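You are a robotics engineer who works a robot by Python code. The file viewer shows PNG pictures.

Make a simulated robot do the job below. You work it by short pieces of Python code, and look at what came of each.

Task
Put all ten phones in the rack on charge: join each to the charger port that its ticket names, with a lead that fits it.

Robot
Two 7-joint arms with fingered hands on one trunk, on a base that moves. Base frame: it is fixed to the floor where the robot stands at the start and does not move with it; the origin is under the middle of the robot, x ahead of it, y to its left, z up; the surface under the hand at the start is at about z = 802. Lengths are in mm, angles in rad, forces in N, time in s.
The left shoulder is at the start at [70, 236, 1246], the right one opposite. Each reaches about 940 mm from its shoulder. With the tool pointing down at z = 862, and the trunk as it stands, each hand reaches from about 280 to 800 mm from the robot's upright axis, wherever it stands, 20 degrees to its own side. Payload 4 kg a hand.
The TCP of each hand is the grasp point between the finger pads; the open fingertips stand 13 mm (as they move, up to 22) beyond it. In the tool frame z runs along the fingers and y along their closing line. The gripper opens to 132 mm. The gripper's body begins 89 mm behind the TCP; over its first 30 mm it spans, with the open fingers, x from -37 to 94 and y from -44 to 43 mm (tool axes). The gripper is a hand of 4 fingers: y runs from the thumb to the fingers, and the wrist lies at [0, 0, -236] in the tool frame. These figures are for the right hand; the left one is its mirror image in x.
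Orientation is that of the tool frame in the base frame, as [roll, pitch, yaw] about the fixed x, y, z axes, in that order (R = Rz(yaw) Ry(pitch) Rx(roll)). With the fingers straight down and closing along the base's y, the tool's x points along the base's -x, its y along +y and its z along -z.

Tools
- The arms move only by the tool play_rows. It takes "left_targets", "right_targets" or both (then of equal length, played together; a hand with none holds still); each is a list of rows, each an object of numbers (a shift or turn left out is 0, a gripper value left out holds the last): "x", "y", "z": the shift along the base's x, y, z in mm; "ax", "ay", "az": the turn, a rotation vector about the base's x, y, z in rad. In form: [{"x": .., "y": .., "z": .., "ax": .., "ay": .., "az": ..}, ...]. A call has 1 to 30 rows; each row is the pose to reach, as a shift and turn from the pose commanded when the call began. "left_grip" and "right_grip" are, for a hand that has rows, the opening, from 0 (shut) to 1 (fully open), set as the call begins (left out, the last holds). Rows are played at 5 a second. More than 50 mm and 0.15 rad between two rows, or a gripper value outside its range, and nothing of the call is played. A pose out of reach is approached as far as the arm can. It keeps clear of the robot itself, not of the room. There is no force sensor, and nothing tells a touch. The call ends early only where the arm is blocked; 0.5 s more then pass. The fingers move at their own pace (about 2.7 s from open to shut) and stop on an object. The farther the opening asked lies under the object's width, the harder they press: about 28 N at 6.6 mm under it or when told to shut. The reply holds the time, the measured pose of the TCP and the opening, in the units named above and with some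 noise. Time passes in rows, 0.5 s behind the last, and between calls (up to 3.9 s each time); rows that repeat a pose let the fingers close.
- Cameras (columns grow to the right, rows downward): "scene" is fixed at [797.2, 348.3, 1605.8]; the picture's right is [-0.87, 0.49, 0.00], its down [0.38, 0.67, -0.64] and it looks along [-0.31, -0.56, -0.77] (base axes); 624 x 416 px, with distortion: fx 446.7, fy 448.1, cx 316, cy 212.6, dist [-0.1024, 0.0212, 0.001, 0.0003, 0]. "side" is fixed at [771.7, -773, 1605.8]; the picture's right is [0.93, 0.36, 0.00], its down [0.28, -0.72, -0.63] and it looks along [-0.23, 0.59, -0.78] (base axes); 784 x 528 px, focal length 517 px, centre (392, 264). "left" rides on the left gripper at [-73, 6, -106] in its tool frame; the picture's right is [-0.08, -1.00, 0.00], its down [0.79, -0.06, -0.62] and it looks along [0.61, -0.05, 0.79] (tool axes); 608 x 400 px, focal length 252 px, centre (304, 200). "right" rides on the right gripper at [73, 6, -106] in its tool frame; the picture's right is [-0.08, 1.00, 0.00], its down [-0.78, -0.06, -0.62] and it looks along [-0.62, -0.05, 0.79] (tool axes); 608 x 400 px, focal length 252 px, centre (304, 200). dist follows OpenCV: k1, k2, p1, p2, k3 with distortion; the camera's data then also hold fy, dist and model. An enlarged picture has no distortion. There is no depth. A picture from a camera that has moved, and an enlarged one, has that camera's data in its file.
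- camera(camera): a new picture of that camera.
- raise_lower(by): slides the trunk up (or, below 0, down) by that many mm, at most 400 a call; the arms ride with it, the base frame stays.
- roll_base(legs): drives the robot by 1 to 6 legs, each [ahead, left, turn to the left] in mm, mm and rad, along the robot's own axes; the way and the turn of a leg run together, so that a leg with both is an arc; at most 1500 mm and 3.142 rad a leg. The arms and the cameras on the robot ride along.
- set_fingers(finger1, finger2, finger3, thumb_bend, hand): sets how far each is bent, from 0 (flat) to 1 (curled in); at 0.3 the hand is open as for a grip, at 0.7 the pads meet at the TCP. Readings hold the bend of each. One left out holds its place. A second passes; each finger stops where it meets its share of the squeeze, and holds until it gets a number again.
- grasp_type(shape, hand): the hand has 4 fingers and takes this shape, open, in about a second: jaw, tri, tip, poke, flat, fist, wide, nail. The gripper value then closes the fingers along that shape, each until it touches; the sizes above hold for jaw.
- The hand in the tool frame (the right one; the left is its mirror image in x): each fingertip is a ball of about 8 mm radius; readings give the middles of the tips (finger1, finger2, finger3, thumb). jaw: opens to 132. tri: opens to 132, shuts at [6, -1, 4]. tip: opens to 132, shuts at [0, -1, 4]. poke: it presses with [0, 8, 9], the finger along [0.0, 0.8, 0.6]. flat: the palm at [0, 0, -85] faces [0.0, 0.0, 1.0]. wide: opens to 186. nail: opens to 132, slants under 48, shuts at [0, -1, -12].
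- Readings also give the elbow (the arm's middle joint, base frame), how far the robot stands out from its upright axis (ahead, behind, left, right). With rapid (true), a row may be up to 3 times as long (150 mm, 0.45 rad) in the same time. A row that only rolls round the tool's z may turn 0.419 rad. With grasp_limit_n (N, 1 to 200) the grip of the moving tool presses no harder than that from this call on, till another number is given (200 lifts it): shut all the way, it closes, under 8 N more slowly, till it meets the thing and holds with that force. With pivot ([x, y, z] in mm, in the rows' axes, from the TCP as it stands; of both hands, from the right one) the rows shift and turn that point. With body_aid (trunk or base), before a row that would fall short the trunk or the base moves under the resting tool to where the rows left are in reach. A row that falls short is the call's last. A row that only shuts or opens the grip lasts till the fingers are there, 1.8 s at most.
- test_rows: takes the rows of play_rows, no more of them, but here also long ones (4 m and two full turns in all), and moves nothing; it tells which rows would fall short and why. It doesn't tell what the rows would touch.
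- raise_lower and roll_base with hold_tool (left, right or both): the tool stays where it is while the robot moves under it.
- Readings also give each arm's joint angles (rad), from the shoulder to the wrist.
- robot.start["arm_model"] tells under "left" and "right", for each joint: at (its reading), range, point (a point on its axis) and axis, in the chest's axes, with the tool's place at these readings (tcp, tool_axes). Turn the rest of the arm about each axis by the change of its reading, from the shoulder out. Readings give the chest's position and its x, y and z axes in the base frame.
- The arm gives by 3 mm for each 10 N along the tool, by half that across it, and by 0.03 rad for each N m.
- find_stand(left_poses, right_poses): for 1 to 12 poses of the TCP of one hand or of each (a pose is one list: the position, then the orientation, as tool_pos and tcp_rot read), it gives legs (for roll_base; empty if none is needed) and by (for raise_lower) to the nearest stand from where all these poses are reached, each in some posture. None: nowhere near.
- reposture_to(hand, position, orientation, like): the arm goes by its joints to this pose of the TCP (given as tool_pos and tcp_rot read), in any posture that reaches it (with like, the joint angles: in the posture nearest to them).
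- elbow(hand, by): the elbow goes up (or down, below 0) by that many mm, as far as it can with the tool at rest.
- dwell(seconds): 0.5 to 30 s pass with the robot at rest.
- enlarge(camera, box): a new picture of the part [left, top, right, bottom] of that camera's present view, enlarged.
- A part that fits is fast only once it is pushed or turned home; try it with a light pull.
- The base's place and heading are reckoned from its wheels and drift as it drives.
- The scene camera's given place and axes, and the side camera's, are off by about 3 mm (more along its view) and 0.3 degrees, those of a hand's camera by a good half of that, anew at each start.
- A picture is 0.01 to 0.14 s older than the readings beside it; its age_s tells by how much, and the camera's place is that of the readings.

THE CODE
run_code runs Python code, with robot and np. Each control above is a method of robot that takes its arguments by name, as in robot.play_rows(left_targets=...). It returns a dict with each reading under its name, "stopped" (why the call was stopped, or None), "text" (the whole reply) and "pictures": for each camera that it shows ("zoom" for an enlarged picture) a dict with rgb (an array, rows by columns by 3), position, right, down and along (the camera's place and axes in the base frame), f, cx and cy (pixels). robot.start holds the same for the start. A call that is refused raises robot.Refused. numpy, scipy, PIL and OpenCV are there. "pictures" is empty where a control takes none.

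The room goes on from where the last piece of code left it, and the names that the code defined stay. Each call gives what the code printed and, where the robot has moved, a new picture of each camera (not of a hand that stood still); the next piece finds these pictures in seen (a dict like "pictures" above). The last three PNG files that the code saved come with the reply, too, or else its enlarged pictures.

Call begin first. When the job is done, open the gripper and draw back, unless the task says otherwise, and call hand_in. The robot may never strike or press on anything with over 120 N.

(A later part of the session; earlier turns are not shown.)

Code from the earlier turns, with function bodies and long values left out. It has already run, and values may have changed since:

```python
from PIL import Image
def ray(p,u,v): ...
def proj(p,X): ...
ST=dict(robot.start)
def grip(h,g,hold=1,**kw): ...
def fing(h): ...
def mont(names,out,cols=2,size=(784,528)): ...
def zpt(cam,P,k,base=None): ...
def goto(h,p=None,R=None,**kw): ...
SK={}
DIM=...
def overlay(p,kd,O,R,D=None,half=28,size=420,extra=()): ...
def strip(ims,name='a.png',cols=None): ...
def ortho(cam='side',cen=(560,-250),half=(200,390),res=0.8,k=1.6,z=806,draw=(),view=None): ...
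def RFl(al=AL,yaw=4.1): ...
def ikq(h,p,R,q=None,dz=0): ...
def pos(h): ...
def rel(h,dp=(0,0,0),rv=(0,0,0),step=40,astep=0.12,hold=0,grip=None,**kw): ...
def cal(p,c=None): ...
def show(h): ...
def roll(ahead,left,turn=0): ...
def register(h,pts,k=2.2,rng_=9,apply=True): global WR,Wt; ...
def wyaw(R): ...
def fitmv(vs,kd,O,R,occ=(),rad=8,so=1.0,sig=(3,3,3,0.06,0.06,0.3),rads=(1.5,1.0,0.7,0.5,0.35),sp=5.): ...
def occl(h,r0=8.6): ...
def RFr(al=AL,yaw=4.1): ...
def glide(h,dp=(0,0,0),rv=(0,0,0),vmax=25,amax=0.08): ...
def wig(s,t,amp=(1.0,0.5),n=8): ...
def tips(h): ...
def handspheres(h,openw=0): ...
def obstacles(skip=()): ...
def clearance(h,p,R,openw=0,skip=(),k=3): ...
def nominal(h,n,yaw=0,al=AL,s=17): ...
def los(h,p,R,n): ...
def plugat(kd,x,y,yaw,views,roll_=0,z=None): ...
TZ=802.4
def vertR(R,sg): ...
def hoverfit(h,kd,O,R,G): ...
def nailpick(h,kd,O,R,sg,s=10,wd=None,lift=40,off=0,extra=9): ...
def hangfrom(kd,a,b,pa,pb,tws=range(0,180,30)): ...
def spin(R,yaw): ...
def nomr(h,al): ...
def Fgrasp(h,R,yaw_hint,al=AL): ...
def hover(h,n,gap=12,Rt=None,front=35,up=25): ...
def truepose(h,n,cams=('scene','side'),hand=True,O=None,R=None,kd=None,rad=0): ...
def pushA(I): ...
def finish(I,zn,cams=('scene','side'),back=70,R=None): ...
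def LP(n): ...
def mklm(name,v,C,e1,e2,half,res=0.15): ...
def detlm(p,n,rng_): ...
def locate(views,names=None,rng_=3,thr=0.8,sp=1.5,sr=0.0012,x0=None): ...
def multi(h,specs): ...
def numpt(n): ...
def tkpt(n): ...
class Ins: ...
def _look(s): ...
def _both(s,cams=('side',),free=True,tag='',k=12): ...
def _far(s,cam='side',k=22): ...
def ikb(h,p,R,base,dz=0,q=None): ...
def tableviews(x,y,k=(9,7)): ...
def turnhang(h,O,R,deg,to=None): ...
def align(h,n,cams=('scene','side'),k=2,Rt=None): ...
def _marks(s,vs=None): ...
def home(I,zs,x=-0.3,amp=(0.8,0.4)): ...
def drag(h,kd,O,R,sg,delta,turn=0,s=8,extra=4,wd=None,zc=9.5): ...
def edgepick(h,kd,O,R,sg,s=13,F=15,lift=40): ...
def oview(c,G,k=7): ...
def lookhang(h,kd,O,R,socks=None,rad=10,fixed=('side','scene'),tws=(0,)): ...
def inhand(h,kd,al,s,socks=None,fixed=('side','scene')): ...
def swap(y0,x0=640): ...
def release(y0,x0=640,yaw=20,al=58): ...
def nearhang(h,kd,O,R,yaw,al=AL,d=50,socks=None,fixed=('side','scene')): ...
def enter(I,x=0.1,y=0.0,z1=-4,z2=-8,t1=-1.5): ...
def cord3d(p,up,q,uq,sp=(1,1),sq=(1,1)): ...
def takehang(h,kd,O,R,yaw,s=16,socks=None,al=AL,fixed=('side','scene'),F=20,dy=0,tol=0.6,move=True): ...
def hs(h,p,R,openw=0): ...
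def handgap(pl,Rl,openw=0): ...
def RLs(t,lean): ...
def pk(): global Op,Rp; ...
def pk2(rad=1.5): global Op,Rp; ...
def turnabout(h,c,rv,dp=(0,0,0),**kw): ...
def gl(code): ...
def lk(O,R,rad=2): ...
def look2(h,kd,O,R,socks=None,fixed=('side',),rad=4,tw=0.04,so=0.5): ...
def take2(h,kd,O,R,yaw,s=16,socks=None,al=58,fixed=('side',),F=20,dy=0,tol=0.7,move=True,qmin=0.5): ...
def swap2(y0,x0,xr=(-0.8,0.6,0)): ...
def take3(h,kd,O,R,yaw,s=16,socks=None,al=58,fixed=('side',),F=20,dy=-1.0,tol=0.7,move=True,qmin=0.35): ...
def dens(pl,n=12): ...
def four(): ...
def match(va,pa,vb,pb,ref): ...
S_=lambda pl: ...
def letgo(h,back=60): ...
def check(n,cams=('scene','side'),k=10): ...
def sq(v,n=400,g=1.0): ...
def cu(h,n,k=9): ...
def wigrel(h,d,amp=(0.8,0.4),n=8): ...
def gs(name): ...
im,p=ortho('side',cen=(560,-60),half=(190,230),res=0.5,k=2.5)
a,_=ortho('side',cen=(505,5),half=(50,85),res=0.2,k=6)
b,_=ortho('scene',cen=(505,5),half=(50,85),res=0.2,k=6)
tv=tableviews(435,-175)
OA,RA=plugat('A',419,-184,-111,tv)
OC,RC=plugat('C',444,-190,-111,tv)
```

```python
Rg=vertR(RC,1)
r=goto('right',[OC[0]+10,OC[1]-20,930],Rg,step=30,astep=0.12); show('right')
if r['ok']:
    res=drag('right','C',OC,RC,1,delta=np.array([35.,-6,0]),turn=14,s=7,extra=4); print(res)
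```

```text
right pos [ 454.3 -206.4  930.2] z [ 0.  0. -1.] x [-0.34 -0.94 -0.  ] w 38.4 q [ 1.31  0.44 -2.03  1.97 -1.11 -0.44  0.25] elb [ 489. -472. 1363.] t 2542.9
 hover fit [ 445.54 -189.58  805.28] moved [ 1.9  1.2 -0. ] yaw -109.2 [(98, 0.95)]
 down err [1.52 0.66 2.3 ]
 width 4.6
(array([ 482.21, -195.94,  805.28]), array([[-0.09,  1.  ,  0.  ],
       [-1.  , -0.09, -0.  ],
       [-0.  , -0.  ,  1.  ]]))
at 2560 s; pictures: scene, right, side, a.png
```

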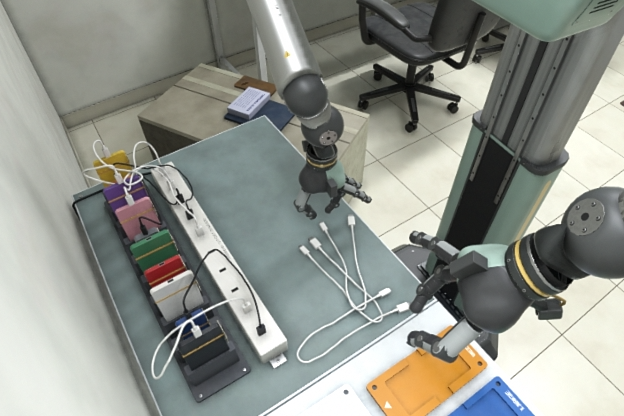

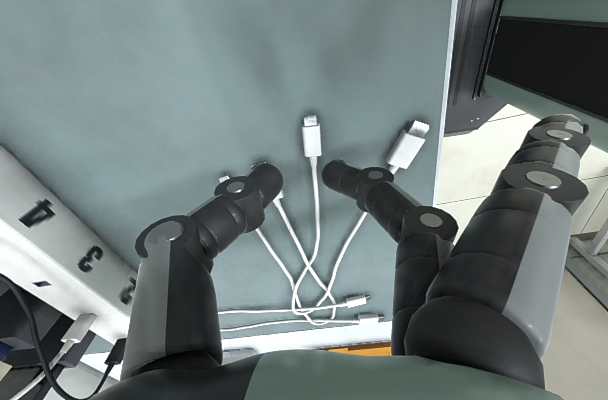

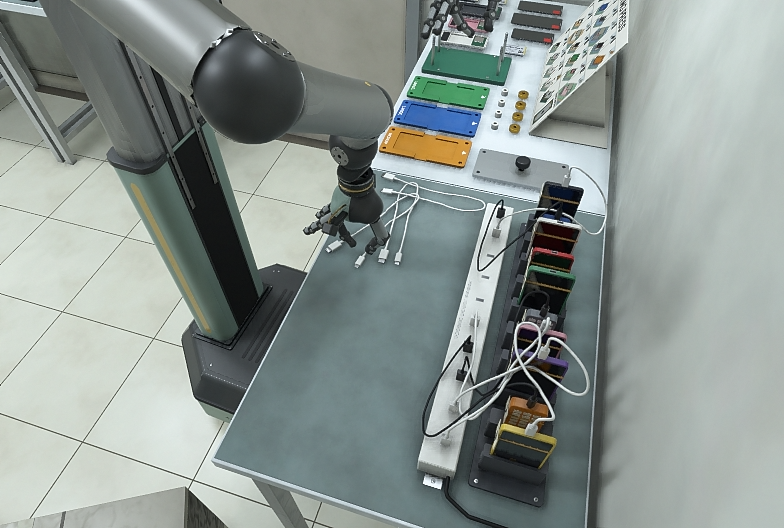

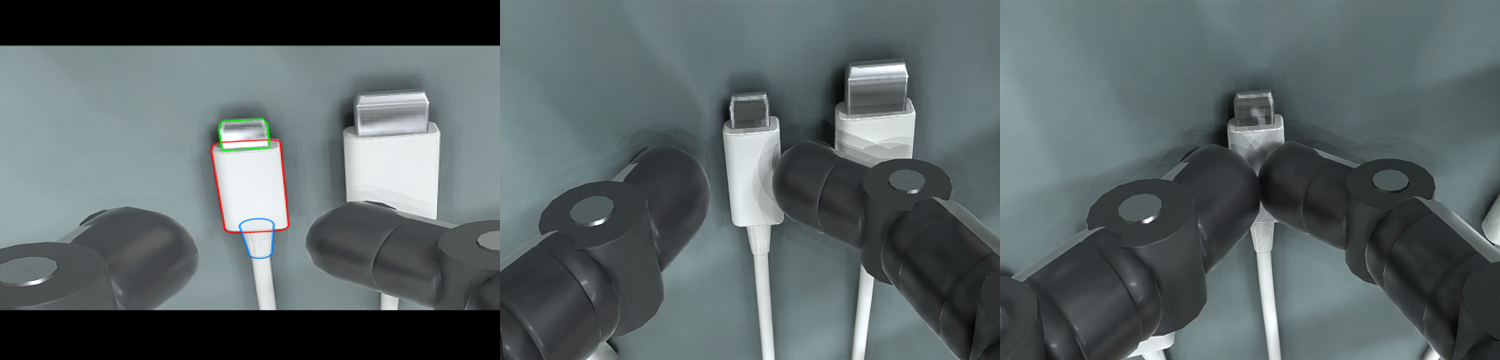

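```python
goto('right',[OA[0]+15,OA[1],880],vertR(RA,1),step=25)
tv=[cal(zpt('scene',[425,-175,806],7))]
OA,RA=plugat('A',OA[0],OA[1],-109,tv)
res=nailpick('right','A',OA,RA,1,s=12.5); fing('right')
```

```text
A [ 421.54 -185.56  805.21] yaw -116.9 [(118, 0.24)]
 hover fit [ 422.6  -184.87  805.21] moved [ 1.1  0.7 -0. ] yaw -116.9 [(120, 0.28)]
 down err [-2.21  0.84  3.1 ]
 width 3.7
 width 0.8
right nail w 0.8 bend [0.22, 0.75, 0.13, 0.88] tips [[21.9, 83.3, 0.5], [0.4, 8.2, -14.4], [-23.0, 90.5, -2.3], [-0.5, -6.6, -12.5]] t 2577.3
at 2577 s; pictures: scene, right, side, a.png
```

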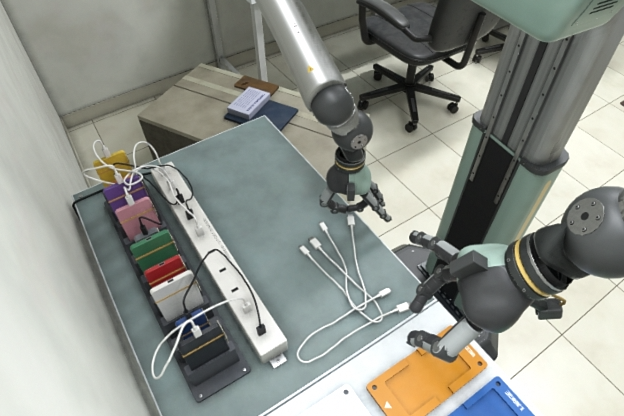

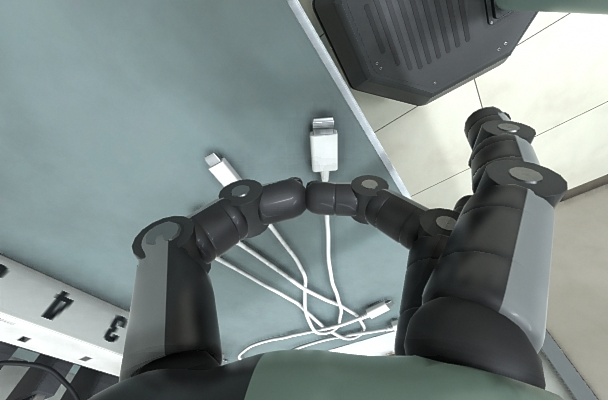

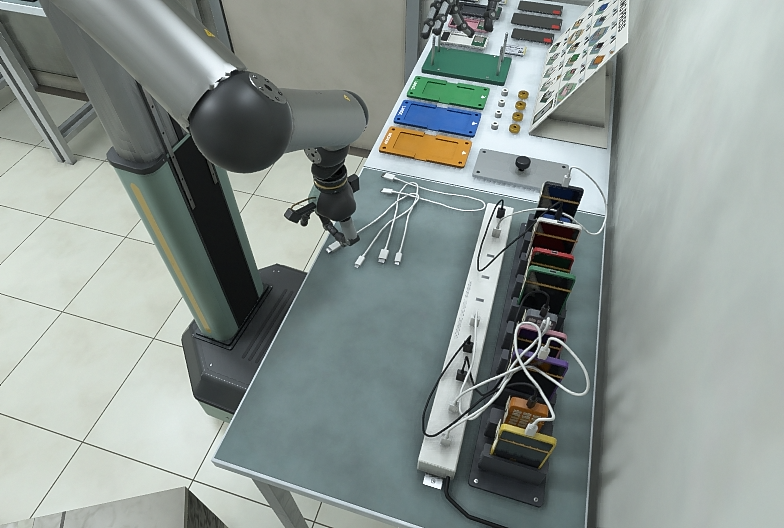

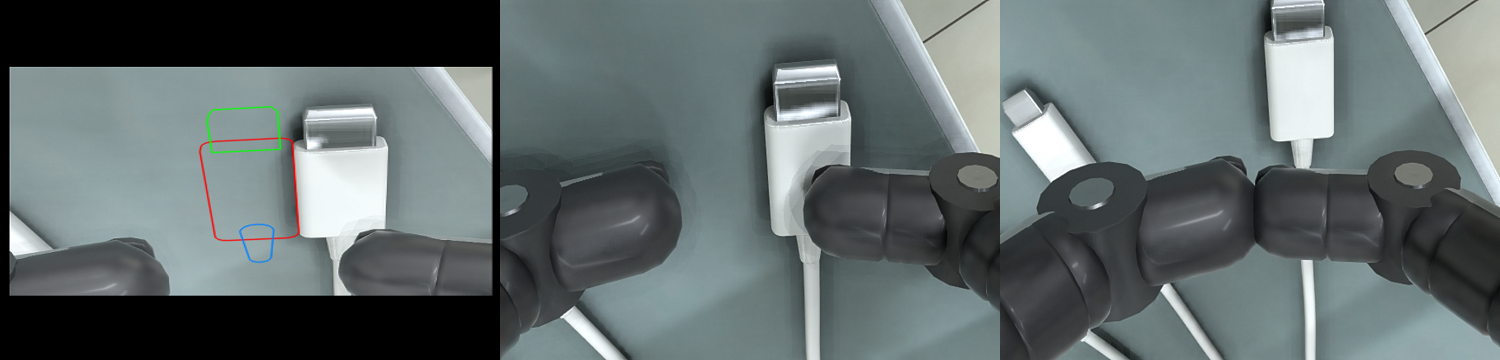

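```python
_hoverfit=hoverfit
def hoverfit(h,kd,O,R,G):
    v=cal(zpt(h,O-8*R[:,0],4))
    O2,R2,q,_=fitmv([v],kd,O,R,occ=occl(h),rad=6,sp=4,sig=(3,3,0.01,0.001,0.001,0.1))
    o,d=ray(v,*proj(v,O2)); O2=o+d*(O[2]-o[2])/d[2]
    O2,R2,q,_=fitmv([v],kd,O2,R2,occ=occl(h),rad=0,sig=(3,3,0.01,0.001,0.001,0.1))
    print(' hover fit',O2,'moved',(O2-O).round(1),'yaw',np.degrees(np.arctan2(R2[1,0],R2[0,0])).round(1),q)
    im=overlay(v,kd,O2,R2,half=45)
    if q[0][1]<0.6: Image.fromarray(im).save('a.png'); raise RuntimeError('poor hover fit')
    return O2,R2,im
grip('right',25/132,hold=4,grasp_limit_n=200)
v=cal(zpt('right',[412,-178,806],3))
OA,RA=plugat('A',411,-183,-117,[v])
Image.fromarray(overlay(v,'A',OA,RA,size=400)).save('a.png')
```

```text
A [ 408.82 -178.34  807.23] yaw -116.9 [(120, 0.87)]
at 2579 s; pictures: scene, right, side, a.png
```

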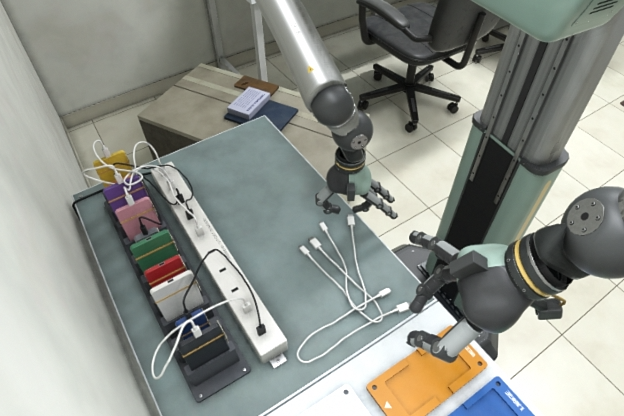

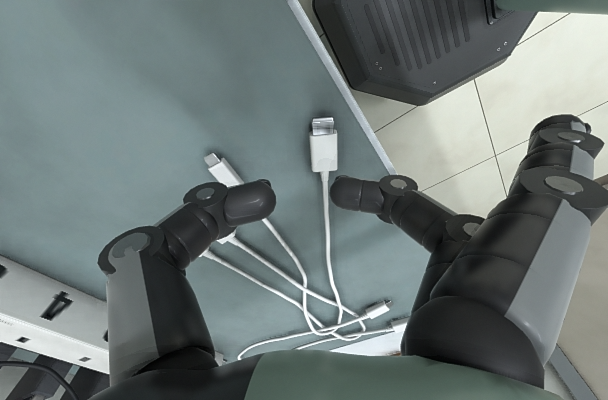

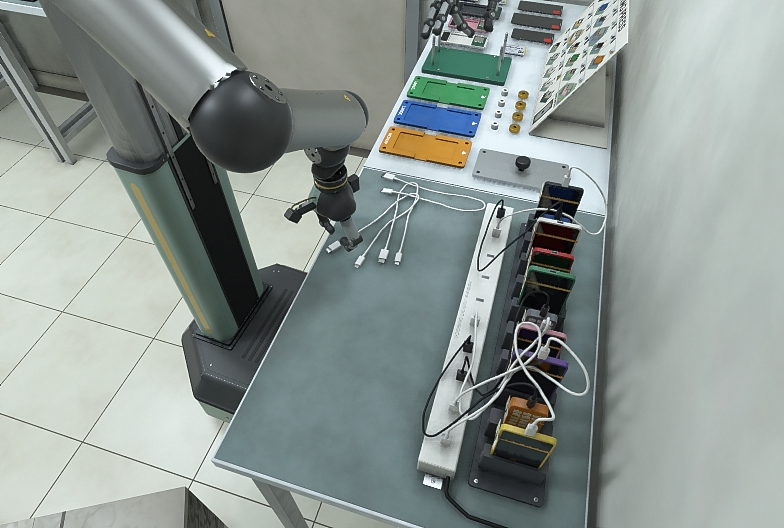

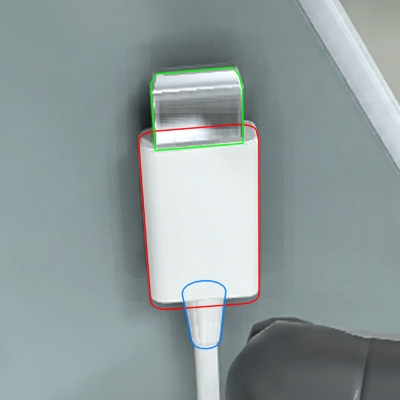

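```python
OA[2]=TZ+DIM['A']['T']/2
res=nailpick('right','A',OA,RA,1,s=12.5); fing('right')
```

```text
hover fit [ 409.29 -177.21  806.4 ] moved [ 0.5  1.1 -0. ] yaw -116.8 [(119, 0.9)]
 down err [ 1.4   0.03 -1.5 ]
 width 13.1
 width 12.2
right nail w 12.2 bend [0.23, 0.72, 0.13, 0.55] tips [[22.9, 81.5, 1.5], [0.1, 13.4, -10.9], [-22.8, 90.1, -2.2], [-0.3, -16.4, -12.9]] t 2589.7
at 2590 s; pictures: scene, right, side, a.png
```

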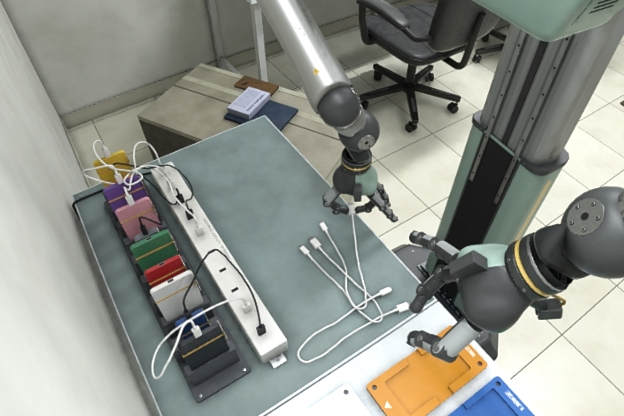

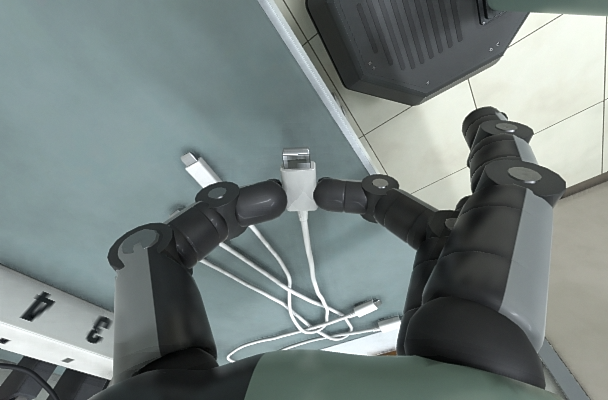

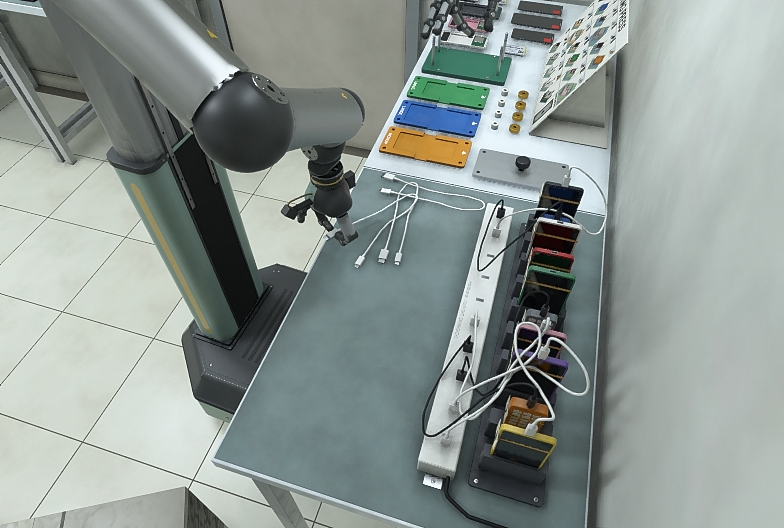

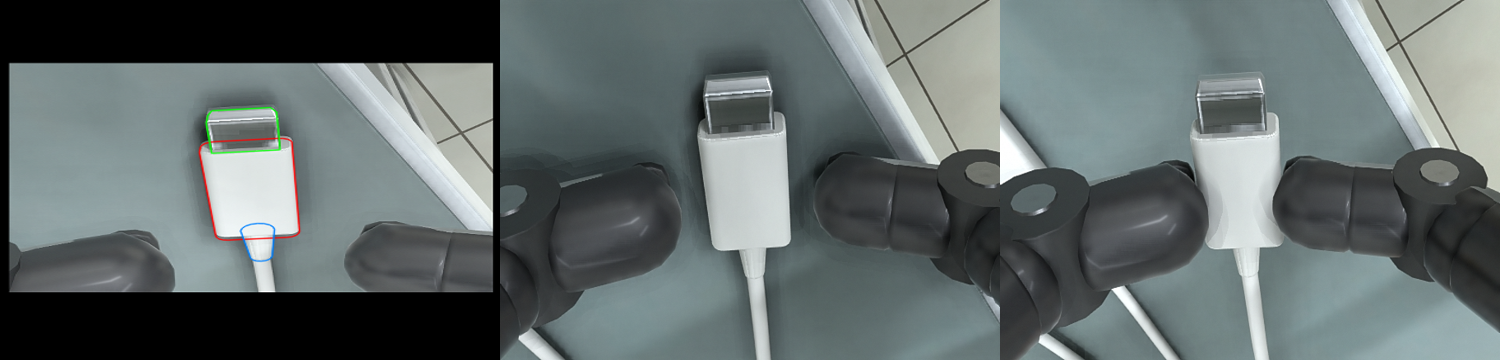

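```python
def peek(P=(520,-10,850),k=3): return [sq(zpt('side',P,k),360),sq(zpt('scene',P,k),360)]
glide('right',np.array([480,-60,990])-pos('right'),vmax=25); a=peek()
glide('right',np.array([490,-30,1080])-pos('right'),vmax=20); b=peek(); fing('right')
strip(a+b)
```

```text
right nail w 9.9 bend [0.23, 0.73, 0.13, 0.56] tips [[22.9, 81.5, 1.5], [0.0, 12.3, -9.4], [-23.8, 90.4, -2.2], [-0.3, -16.2, -13.2]] t 2595.7
at 2597 s; pictures: scene, right, side, a.png
```

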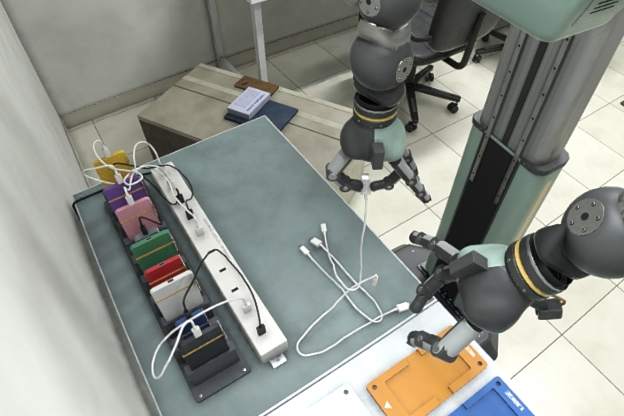

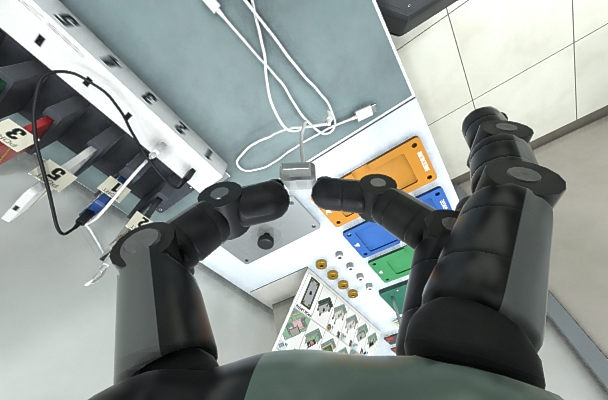

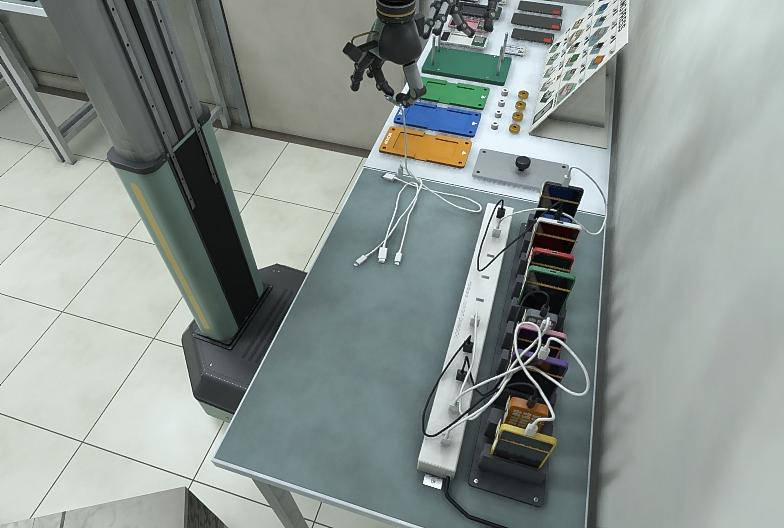

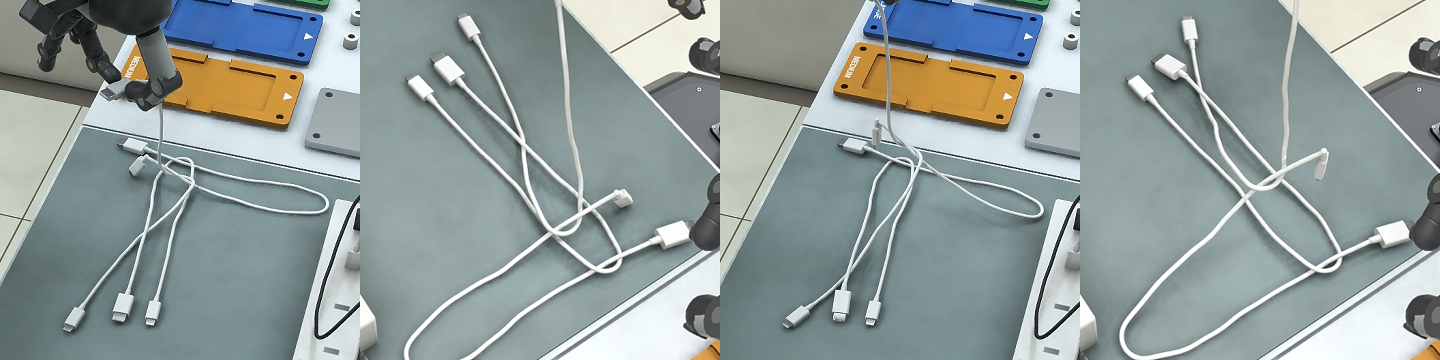

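```python
glide('right',np.array([465,-50,1130])-pos('right'),vmax=15); a=peek((500,-30,860))
glide('right',np.array([460,-80,1175])-pos('right'),vmax=15); b=peek((500,-30,860)); fing('right')
strip(a+b)
```

```text
right nail w 9.1 bend [0.23, 0.73, 0.13, 0.56] tips [[22.9, 81.5, 1.5], [0.8, 11.6, -10.9], [-23.8, 90.4, -2.2], [-0.3, -16.2, -13.2]] t 2602.1
at 2602 s; pictures: scene, right, side, a.png
```

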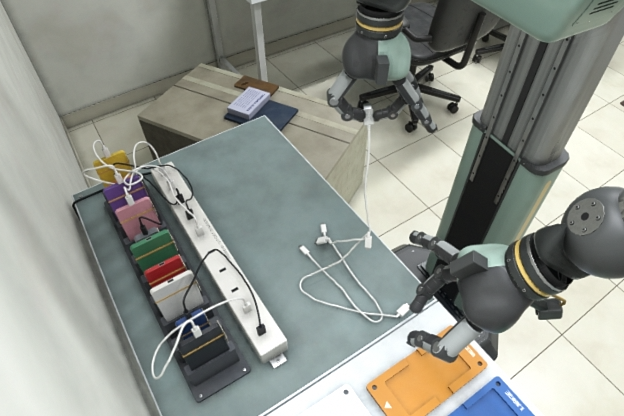

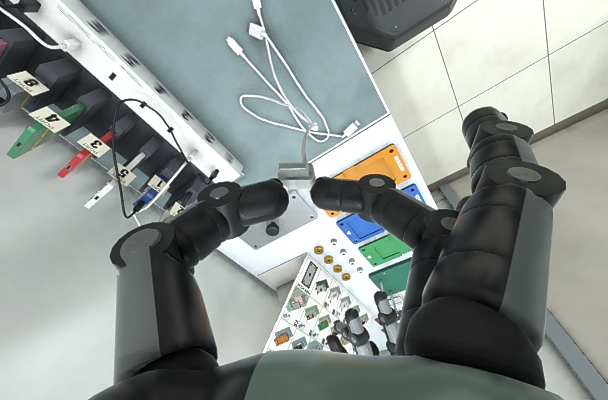

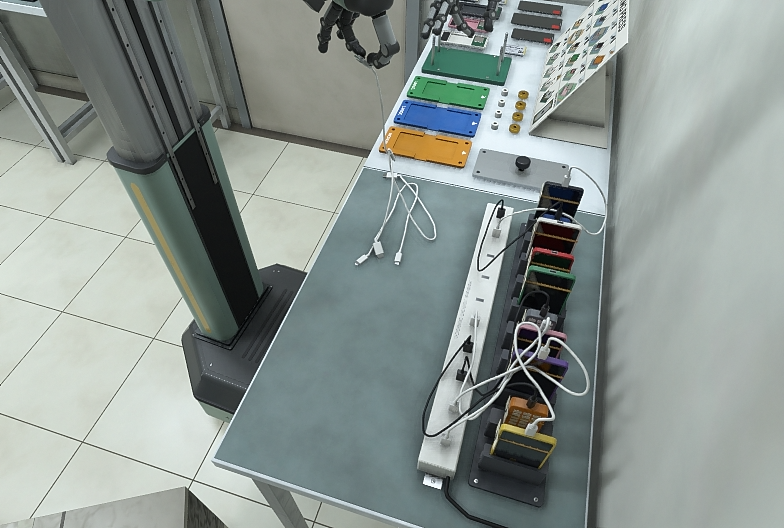

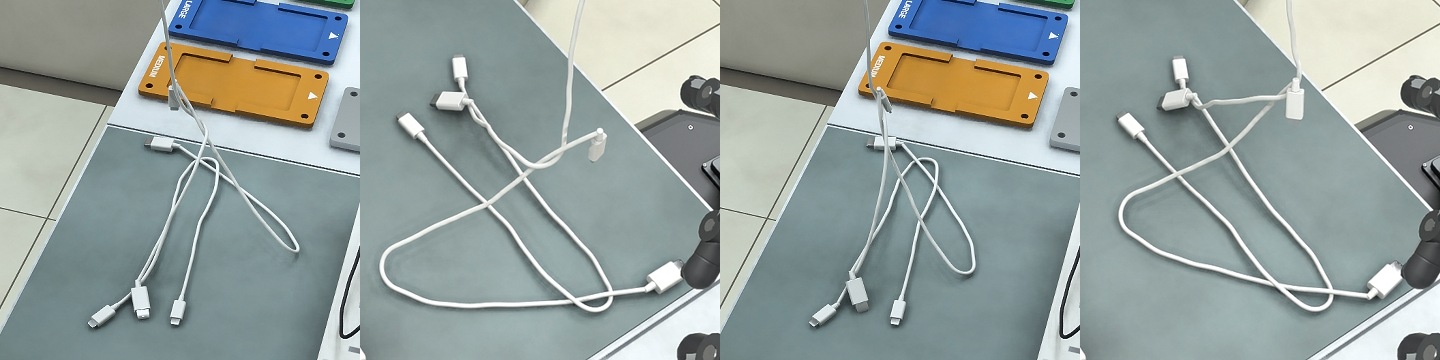

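```python
glide('right',np.array([485,-160,1195])-pos('right'),vmax=18); a=peek((500,-90,860))
glide('right',np.array([510,-230,1210])-pos('right'),vmax=18); b=peek((500,-120,860)); fing('right')
strip(a+b)
```

```text
right nail w 9.1 bend [0.23, 0.73, 0.13, 0.56] tips [[22.9, 81.5, 1.5], [0.8, 11.6, -10.9], [-23.8, 90.4, -2.2], [0.3, -16.2, -12.2]] t 2606.6
at 2607 s; pictures: scene, right, side, a.png
```

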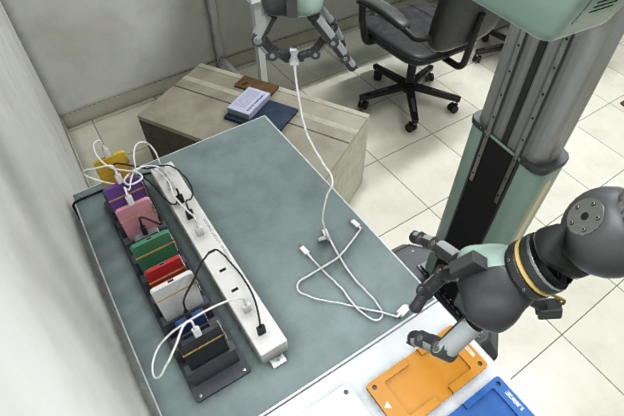

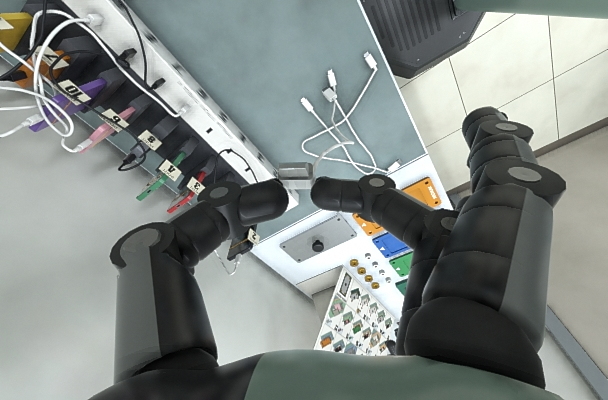

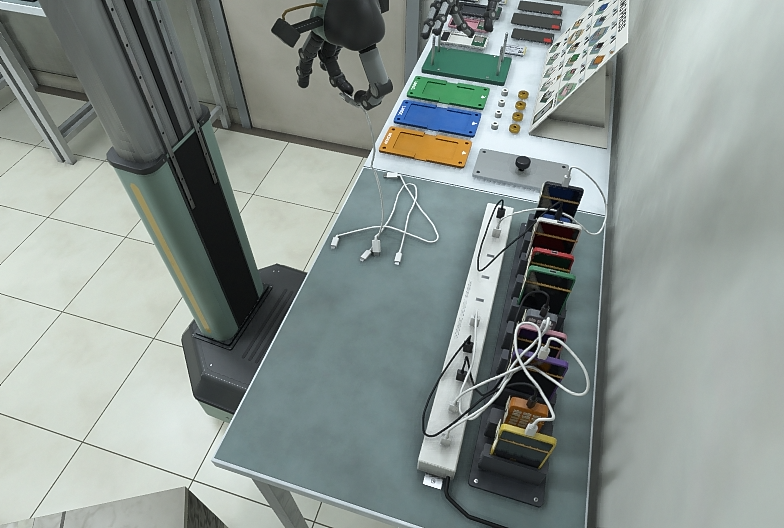

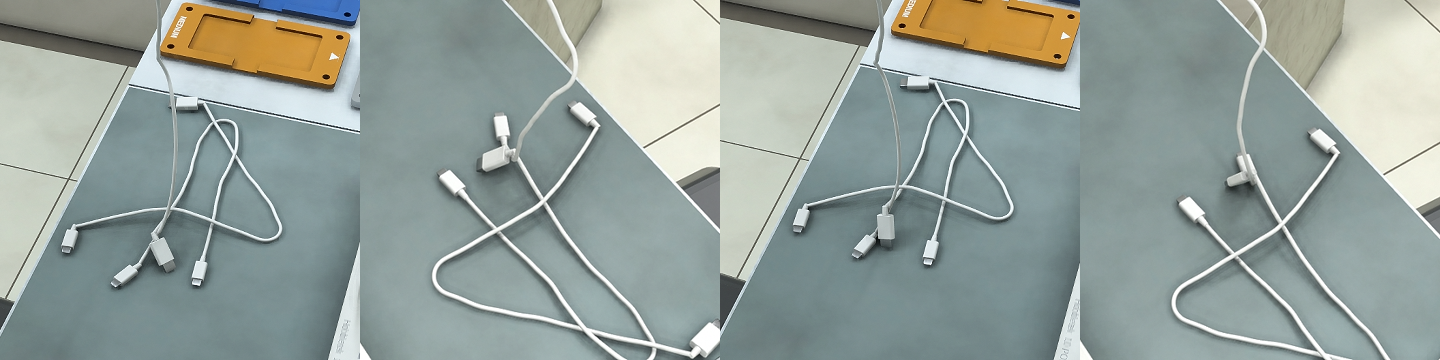

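```python
glide('right',np.array([550,-260,1255])-pos('right'),vmax=15); a=peek((520,-190,860),4)
glide('right',np.array([590,-260,1300])-pos('right'),vmax=15); b=peek((550,-210,860),4); fing('right')
strip(a+b)
```

```text
right nail w 9.1 bend [0.23, 0.73, 0.13, 0.56] tips [[22.9, 81.5, 1.5], [0.8, 11.6, -10.9], [-23.8, 90.4, -2.2], [0.3, -16.2, -12.2]] t 2611.0
at 2612 s; pictures: scene, right, side, a.png
```

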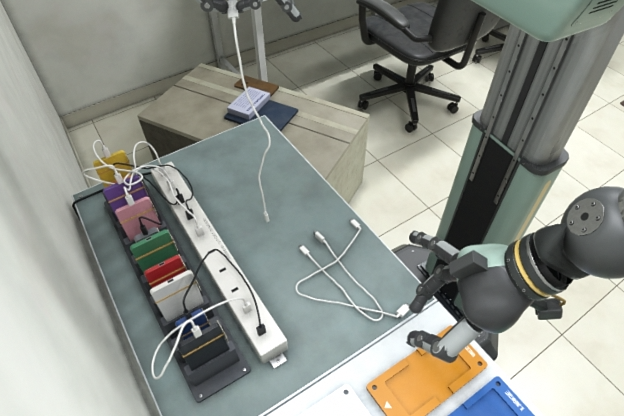

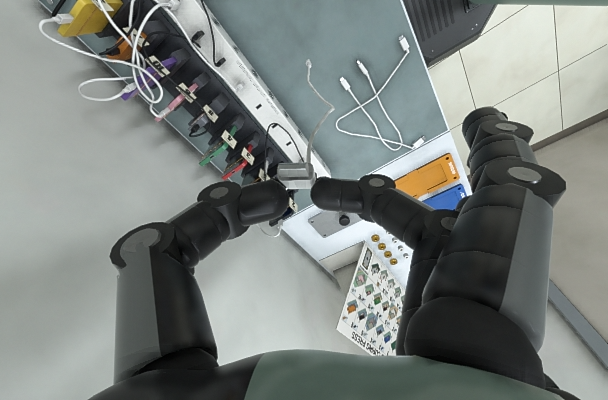

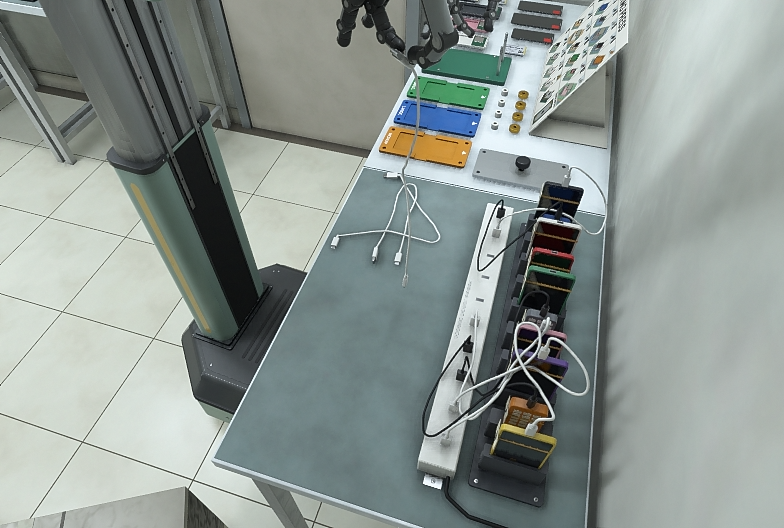

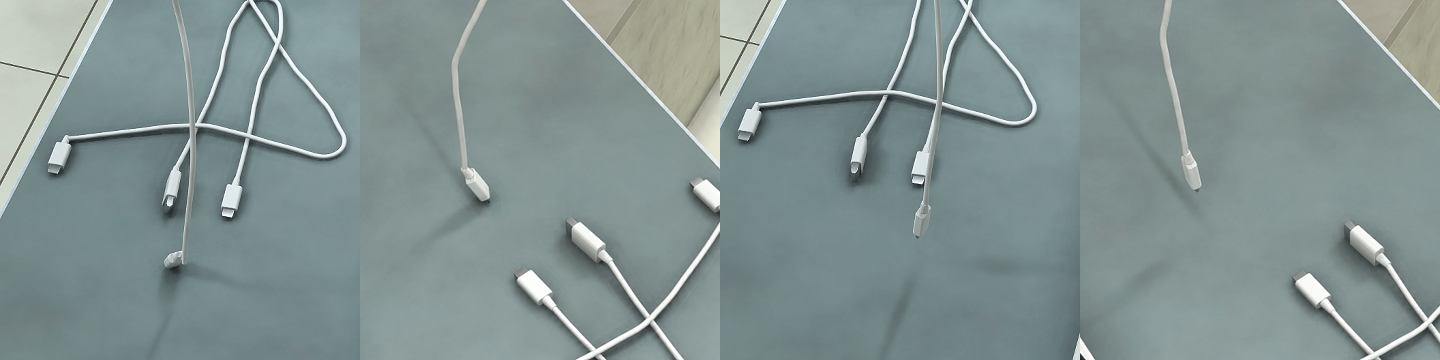

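```python
glide('right',np.array([595,-180,1322])-pos('right'),vmax=15)
r=goto('left',[590,0,1010],RFl(58,-80),step=40,astep=0.14); show('left'); fing('right')
HP=np.array([597,-165,885.])
a=cal(zpt('side',HP,3.5)); b=cal(zpt('scene',HP,3.5)); mont([a,b],'a.png')
```

```text
left pos [ 589.5    0.6 1011.3] z [ 0.09 -0.52 -0.85] x [ 0.15 -0.83  0.53] w 114.3 q [ 1.22  0.89 -1.69  1.86 -0.75 -0.05 -0.56] elb [ 406.  372. 1372.] t 2618.6
right nail w 9.0 bend [0.23, 0.73, 0.13, 0.56] tips [[22.9, 81.5, 1.5], [0.8, 11.6, -10.9], [-23.8, 90.4, -2.2], [0.3, -16.2, -12.2]] t 2618.6
at 2619 s; pictures: scene, right, left, side, a.png
```

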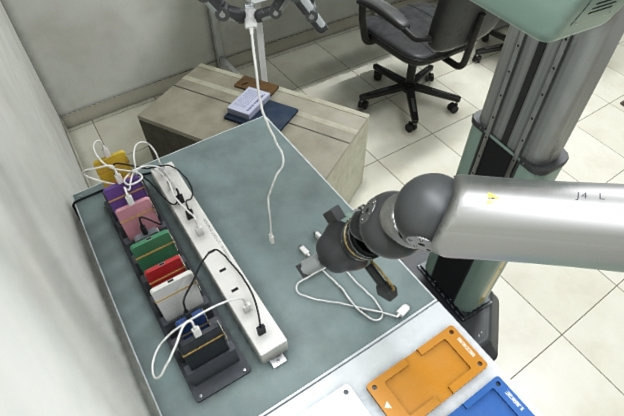

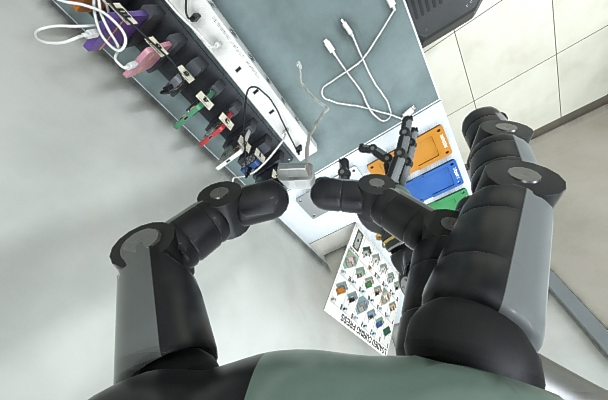

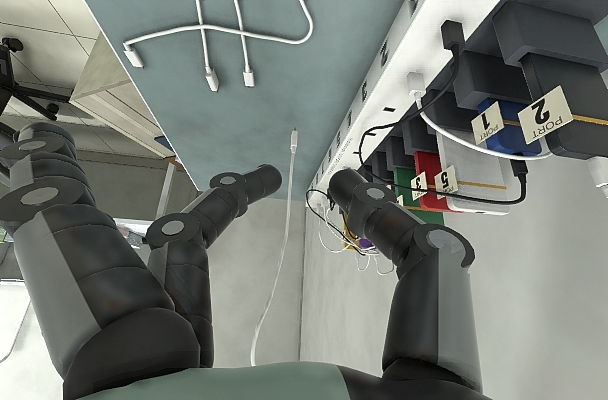

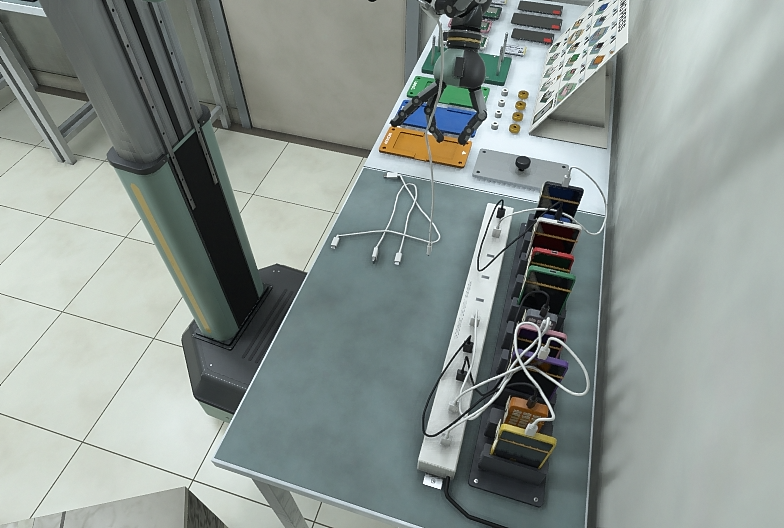

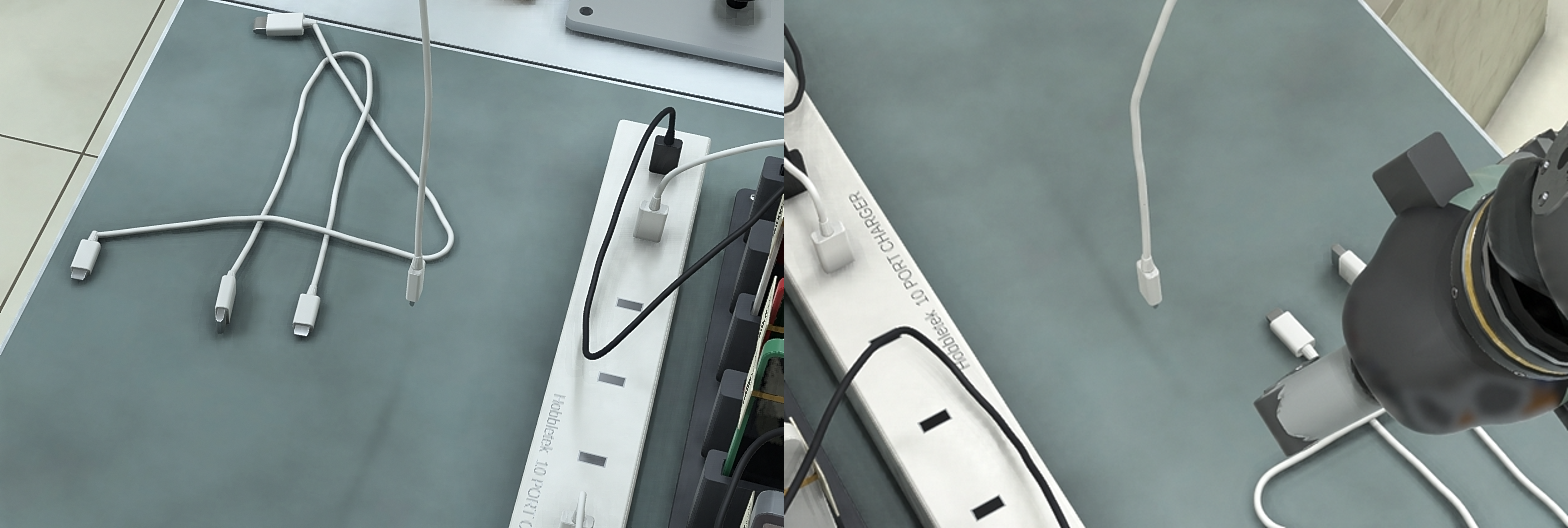

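```python
O,R,ims=hangfrom('C',a,b,(415,283),(1149-784,282)); yw=wyaw(R); yw=yw-180 if yw>20 else yw; print(O,R[:,0],yw)
SKS=SK[4]
if -126<yw<20:
    res=nearhang('left','C',O,R,yw,al=58,d=30,socks=SKS,fixed=('side',))
    if res: O,R,i2=res; print(O,R[:,0],wyaw(R)); strip(ims+i2)
else: strip(ims)
fing('right'); fing('left')
```

```text
fit [ 611.3  -164.64  866.42] axis [-0.   -0.01 -1.  ] wyaw -88.4 [(74, 0.69), (77, 0.68)] offs [0.1]
[ 611.3  -164.64  866.42] [-0.   -0.01 -1.  ] -88.37411421920325
left pos [ 609.8 -131.4  885.2] z [-0.08 -0.54 -0.84] x [ 0.03 -0.84  0.54] w 114.3 q [ 1.08  0.35 -1.78  1.23 -0.68  0.14 -0.76] elb [ 471.  217. 1300.] t 2622.8
fit [ 612.49 -160.44  866.41] axis [-0.  0. -1.] wyaw -89.9 [(103, 0.96), (75, 0.91)] offs [0.4]
[ 612.49 -160.44  866.41] [-0.  0. -1.] -89.86637540410536
right nail w 9.0 bend [0.23, 0.73, 0.13, 0.56] tips [[22.9, 81.5, 1.5], [0.8, 11.6, -10.9], [-23.8, 90.4, -2.2], [0.3, -16.2, -12.2]] t 2623.8
left fingers w 114.3 bend [0.01, 0.63, 0.0, 0.62] tips [[-23.3, 103.0, -12.7], [0.4, 18.2, 5.0], [23.4, 103.6, -13.8], [0.5, -22.3, 3.0]] t 2623.8
at 2624 s; pictures: scene, left, side, a.png
```

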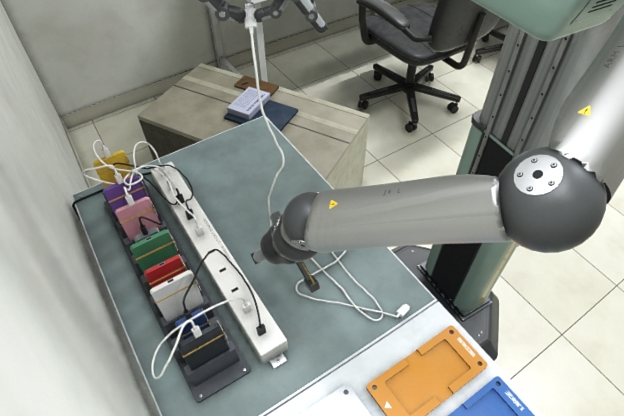

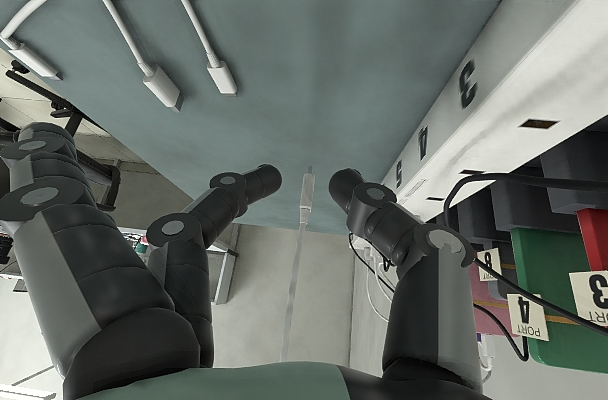

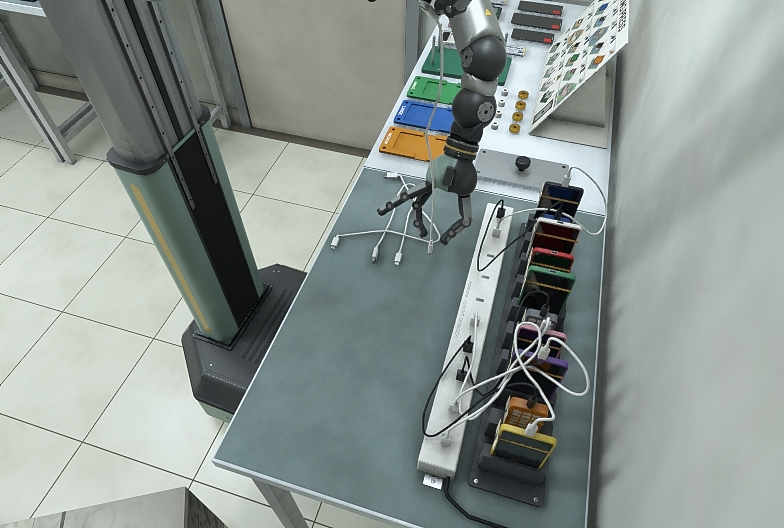

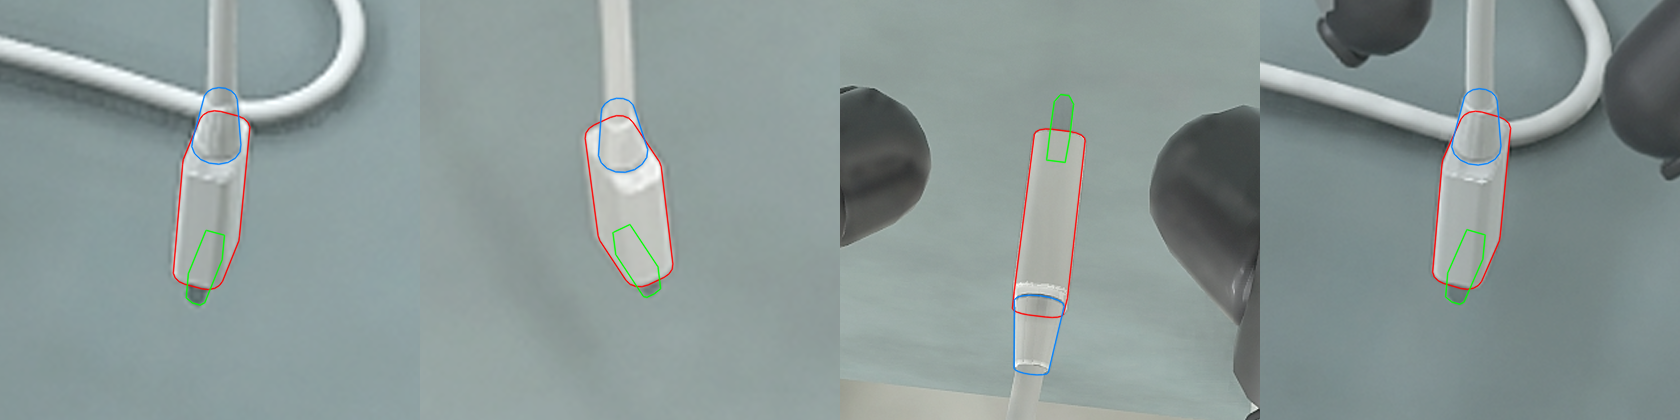

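```python
ok=take3('left','C',O,R,-90,s=15.5,socks=SKS,fixed=('side',),dy=-1.5); print(ok)
```

```text
fit [ 612.4 -160.5  866.6] [ 0.  0. -1.] -86.9 [(102, 0.93), (71, 0.65)]
 pinch error 0 [-0.8   0.13  0.14]
left tip w 9.0 bend [0.07, 0.68, 0.07, 0.67] tips [[-22.8, 95.9, -6.3], [0.2, 11.9, 4.6], [23.0, 97.1, -7.4], [0.4, -14.1, 3.5]] t 2628.4
 fit [ 611.5 -159.8  865.8] [ 0.   -0.04 -1.  ] -81.6 [(93, 0.69), (75, 0.77)]
 pinch error 1 [-1.65  2.09 -0.62]
 fit [ 611.8 -159.6  865.6] [-0.   -0.01 -1.  ] -86.9 [(102, 0.79), (73, 0.78)]
 pinch error 1 [0.14 0.03 0.03]
left tip w 7.8 bend [0.25, 0.71, 0.17, 0.68] tips [[-22.8, 79.4, 3.4], [-0.7, 7.3, 2.9], [22.9, 84.7, 0.9], [-0.1, -11.5, 1.7]] t 2633.2
fit [ 611.8  -158.53  866.65] axis [-0.02  0.01 -1.  ] wyaw 89.3 [(68, 0.74), (49, 0.8)] offs [0.5]
 pinch at [-14.29  -0.64  -0.43] in tool [-7.07 -0.96 17.23] [-0.53 -0.06  0.84] [-0.    1.    0.07]
left tip w 6.4 bend [0.27, 0.71, 0.18, 0.68] tips [[-22.9, 77.9, 2.3], [-0.2, 8.3, 4.2], [23.6, 84.8, 2.0], [0.2, -11.0, 2.6]] t 2635.4
 tip gap 19.4
fit [ 611.88 -159.68  867.44] axis [-0.01 -0.01 -1.  ] wyaw -89.5 [(64, 0.91), (53, 0.72)] offs [0.4]
 pinch at [-13.51  -1.59  -0.48] in tool [-5.67 -1.01 17.16] [-0.52 -0.07  0.85] [0.01 1.   0.09]
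True
at 2636 s; pictures: scene, left, side, a.png
```

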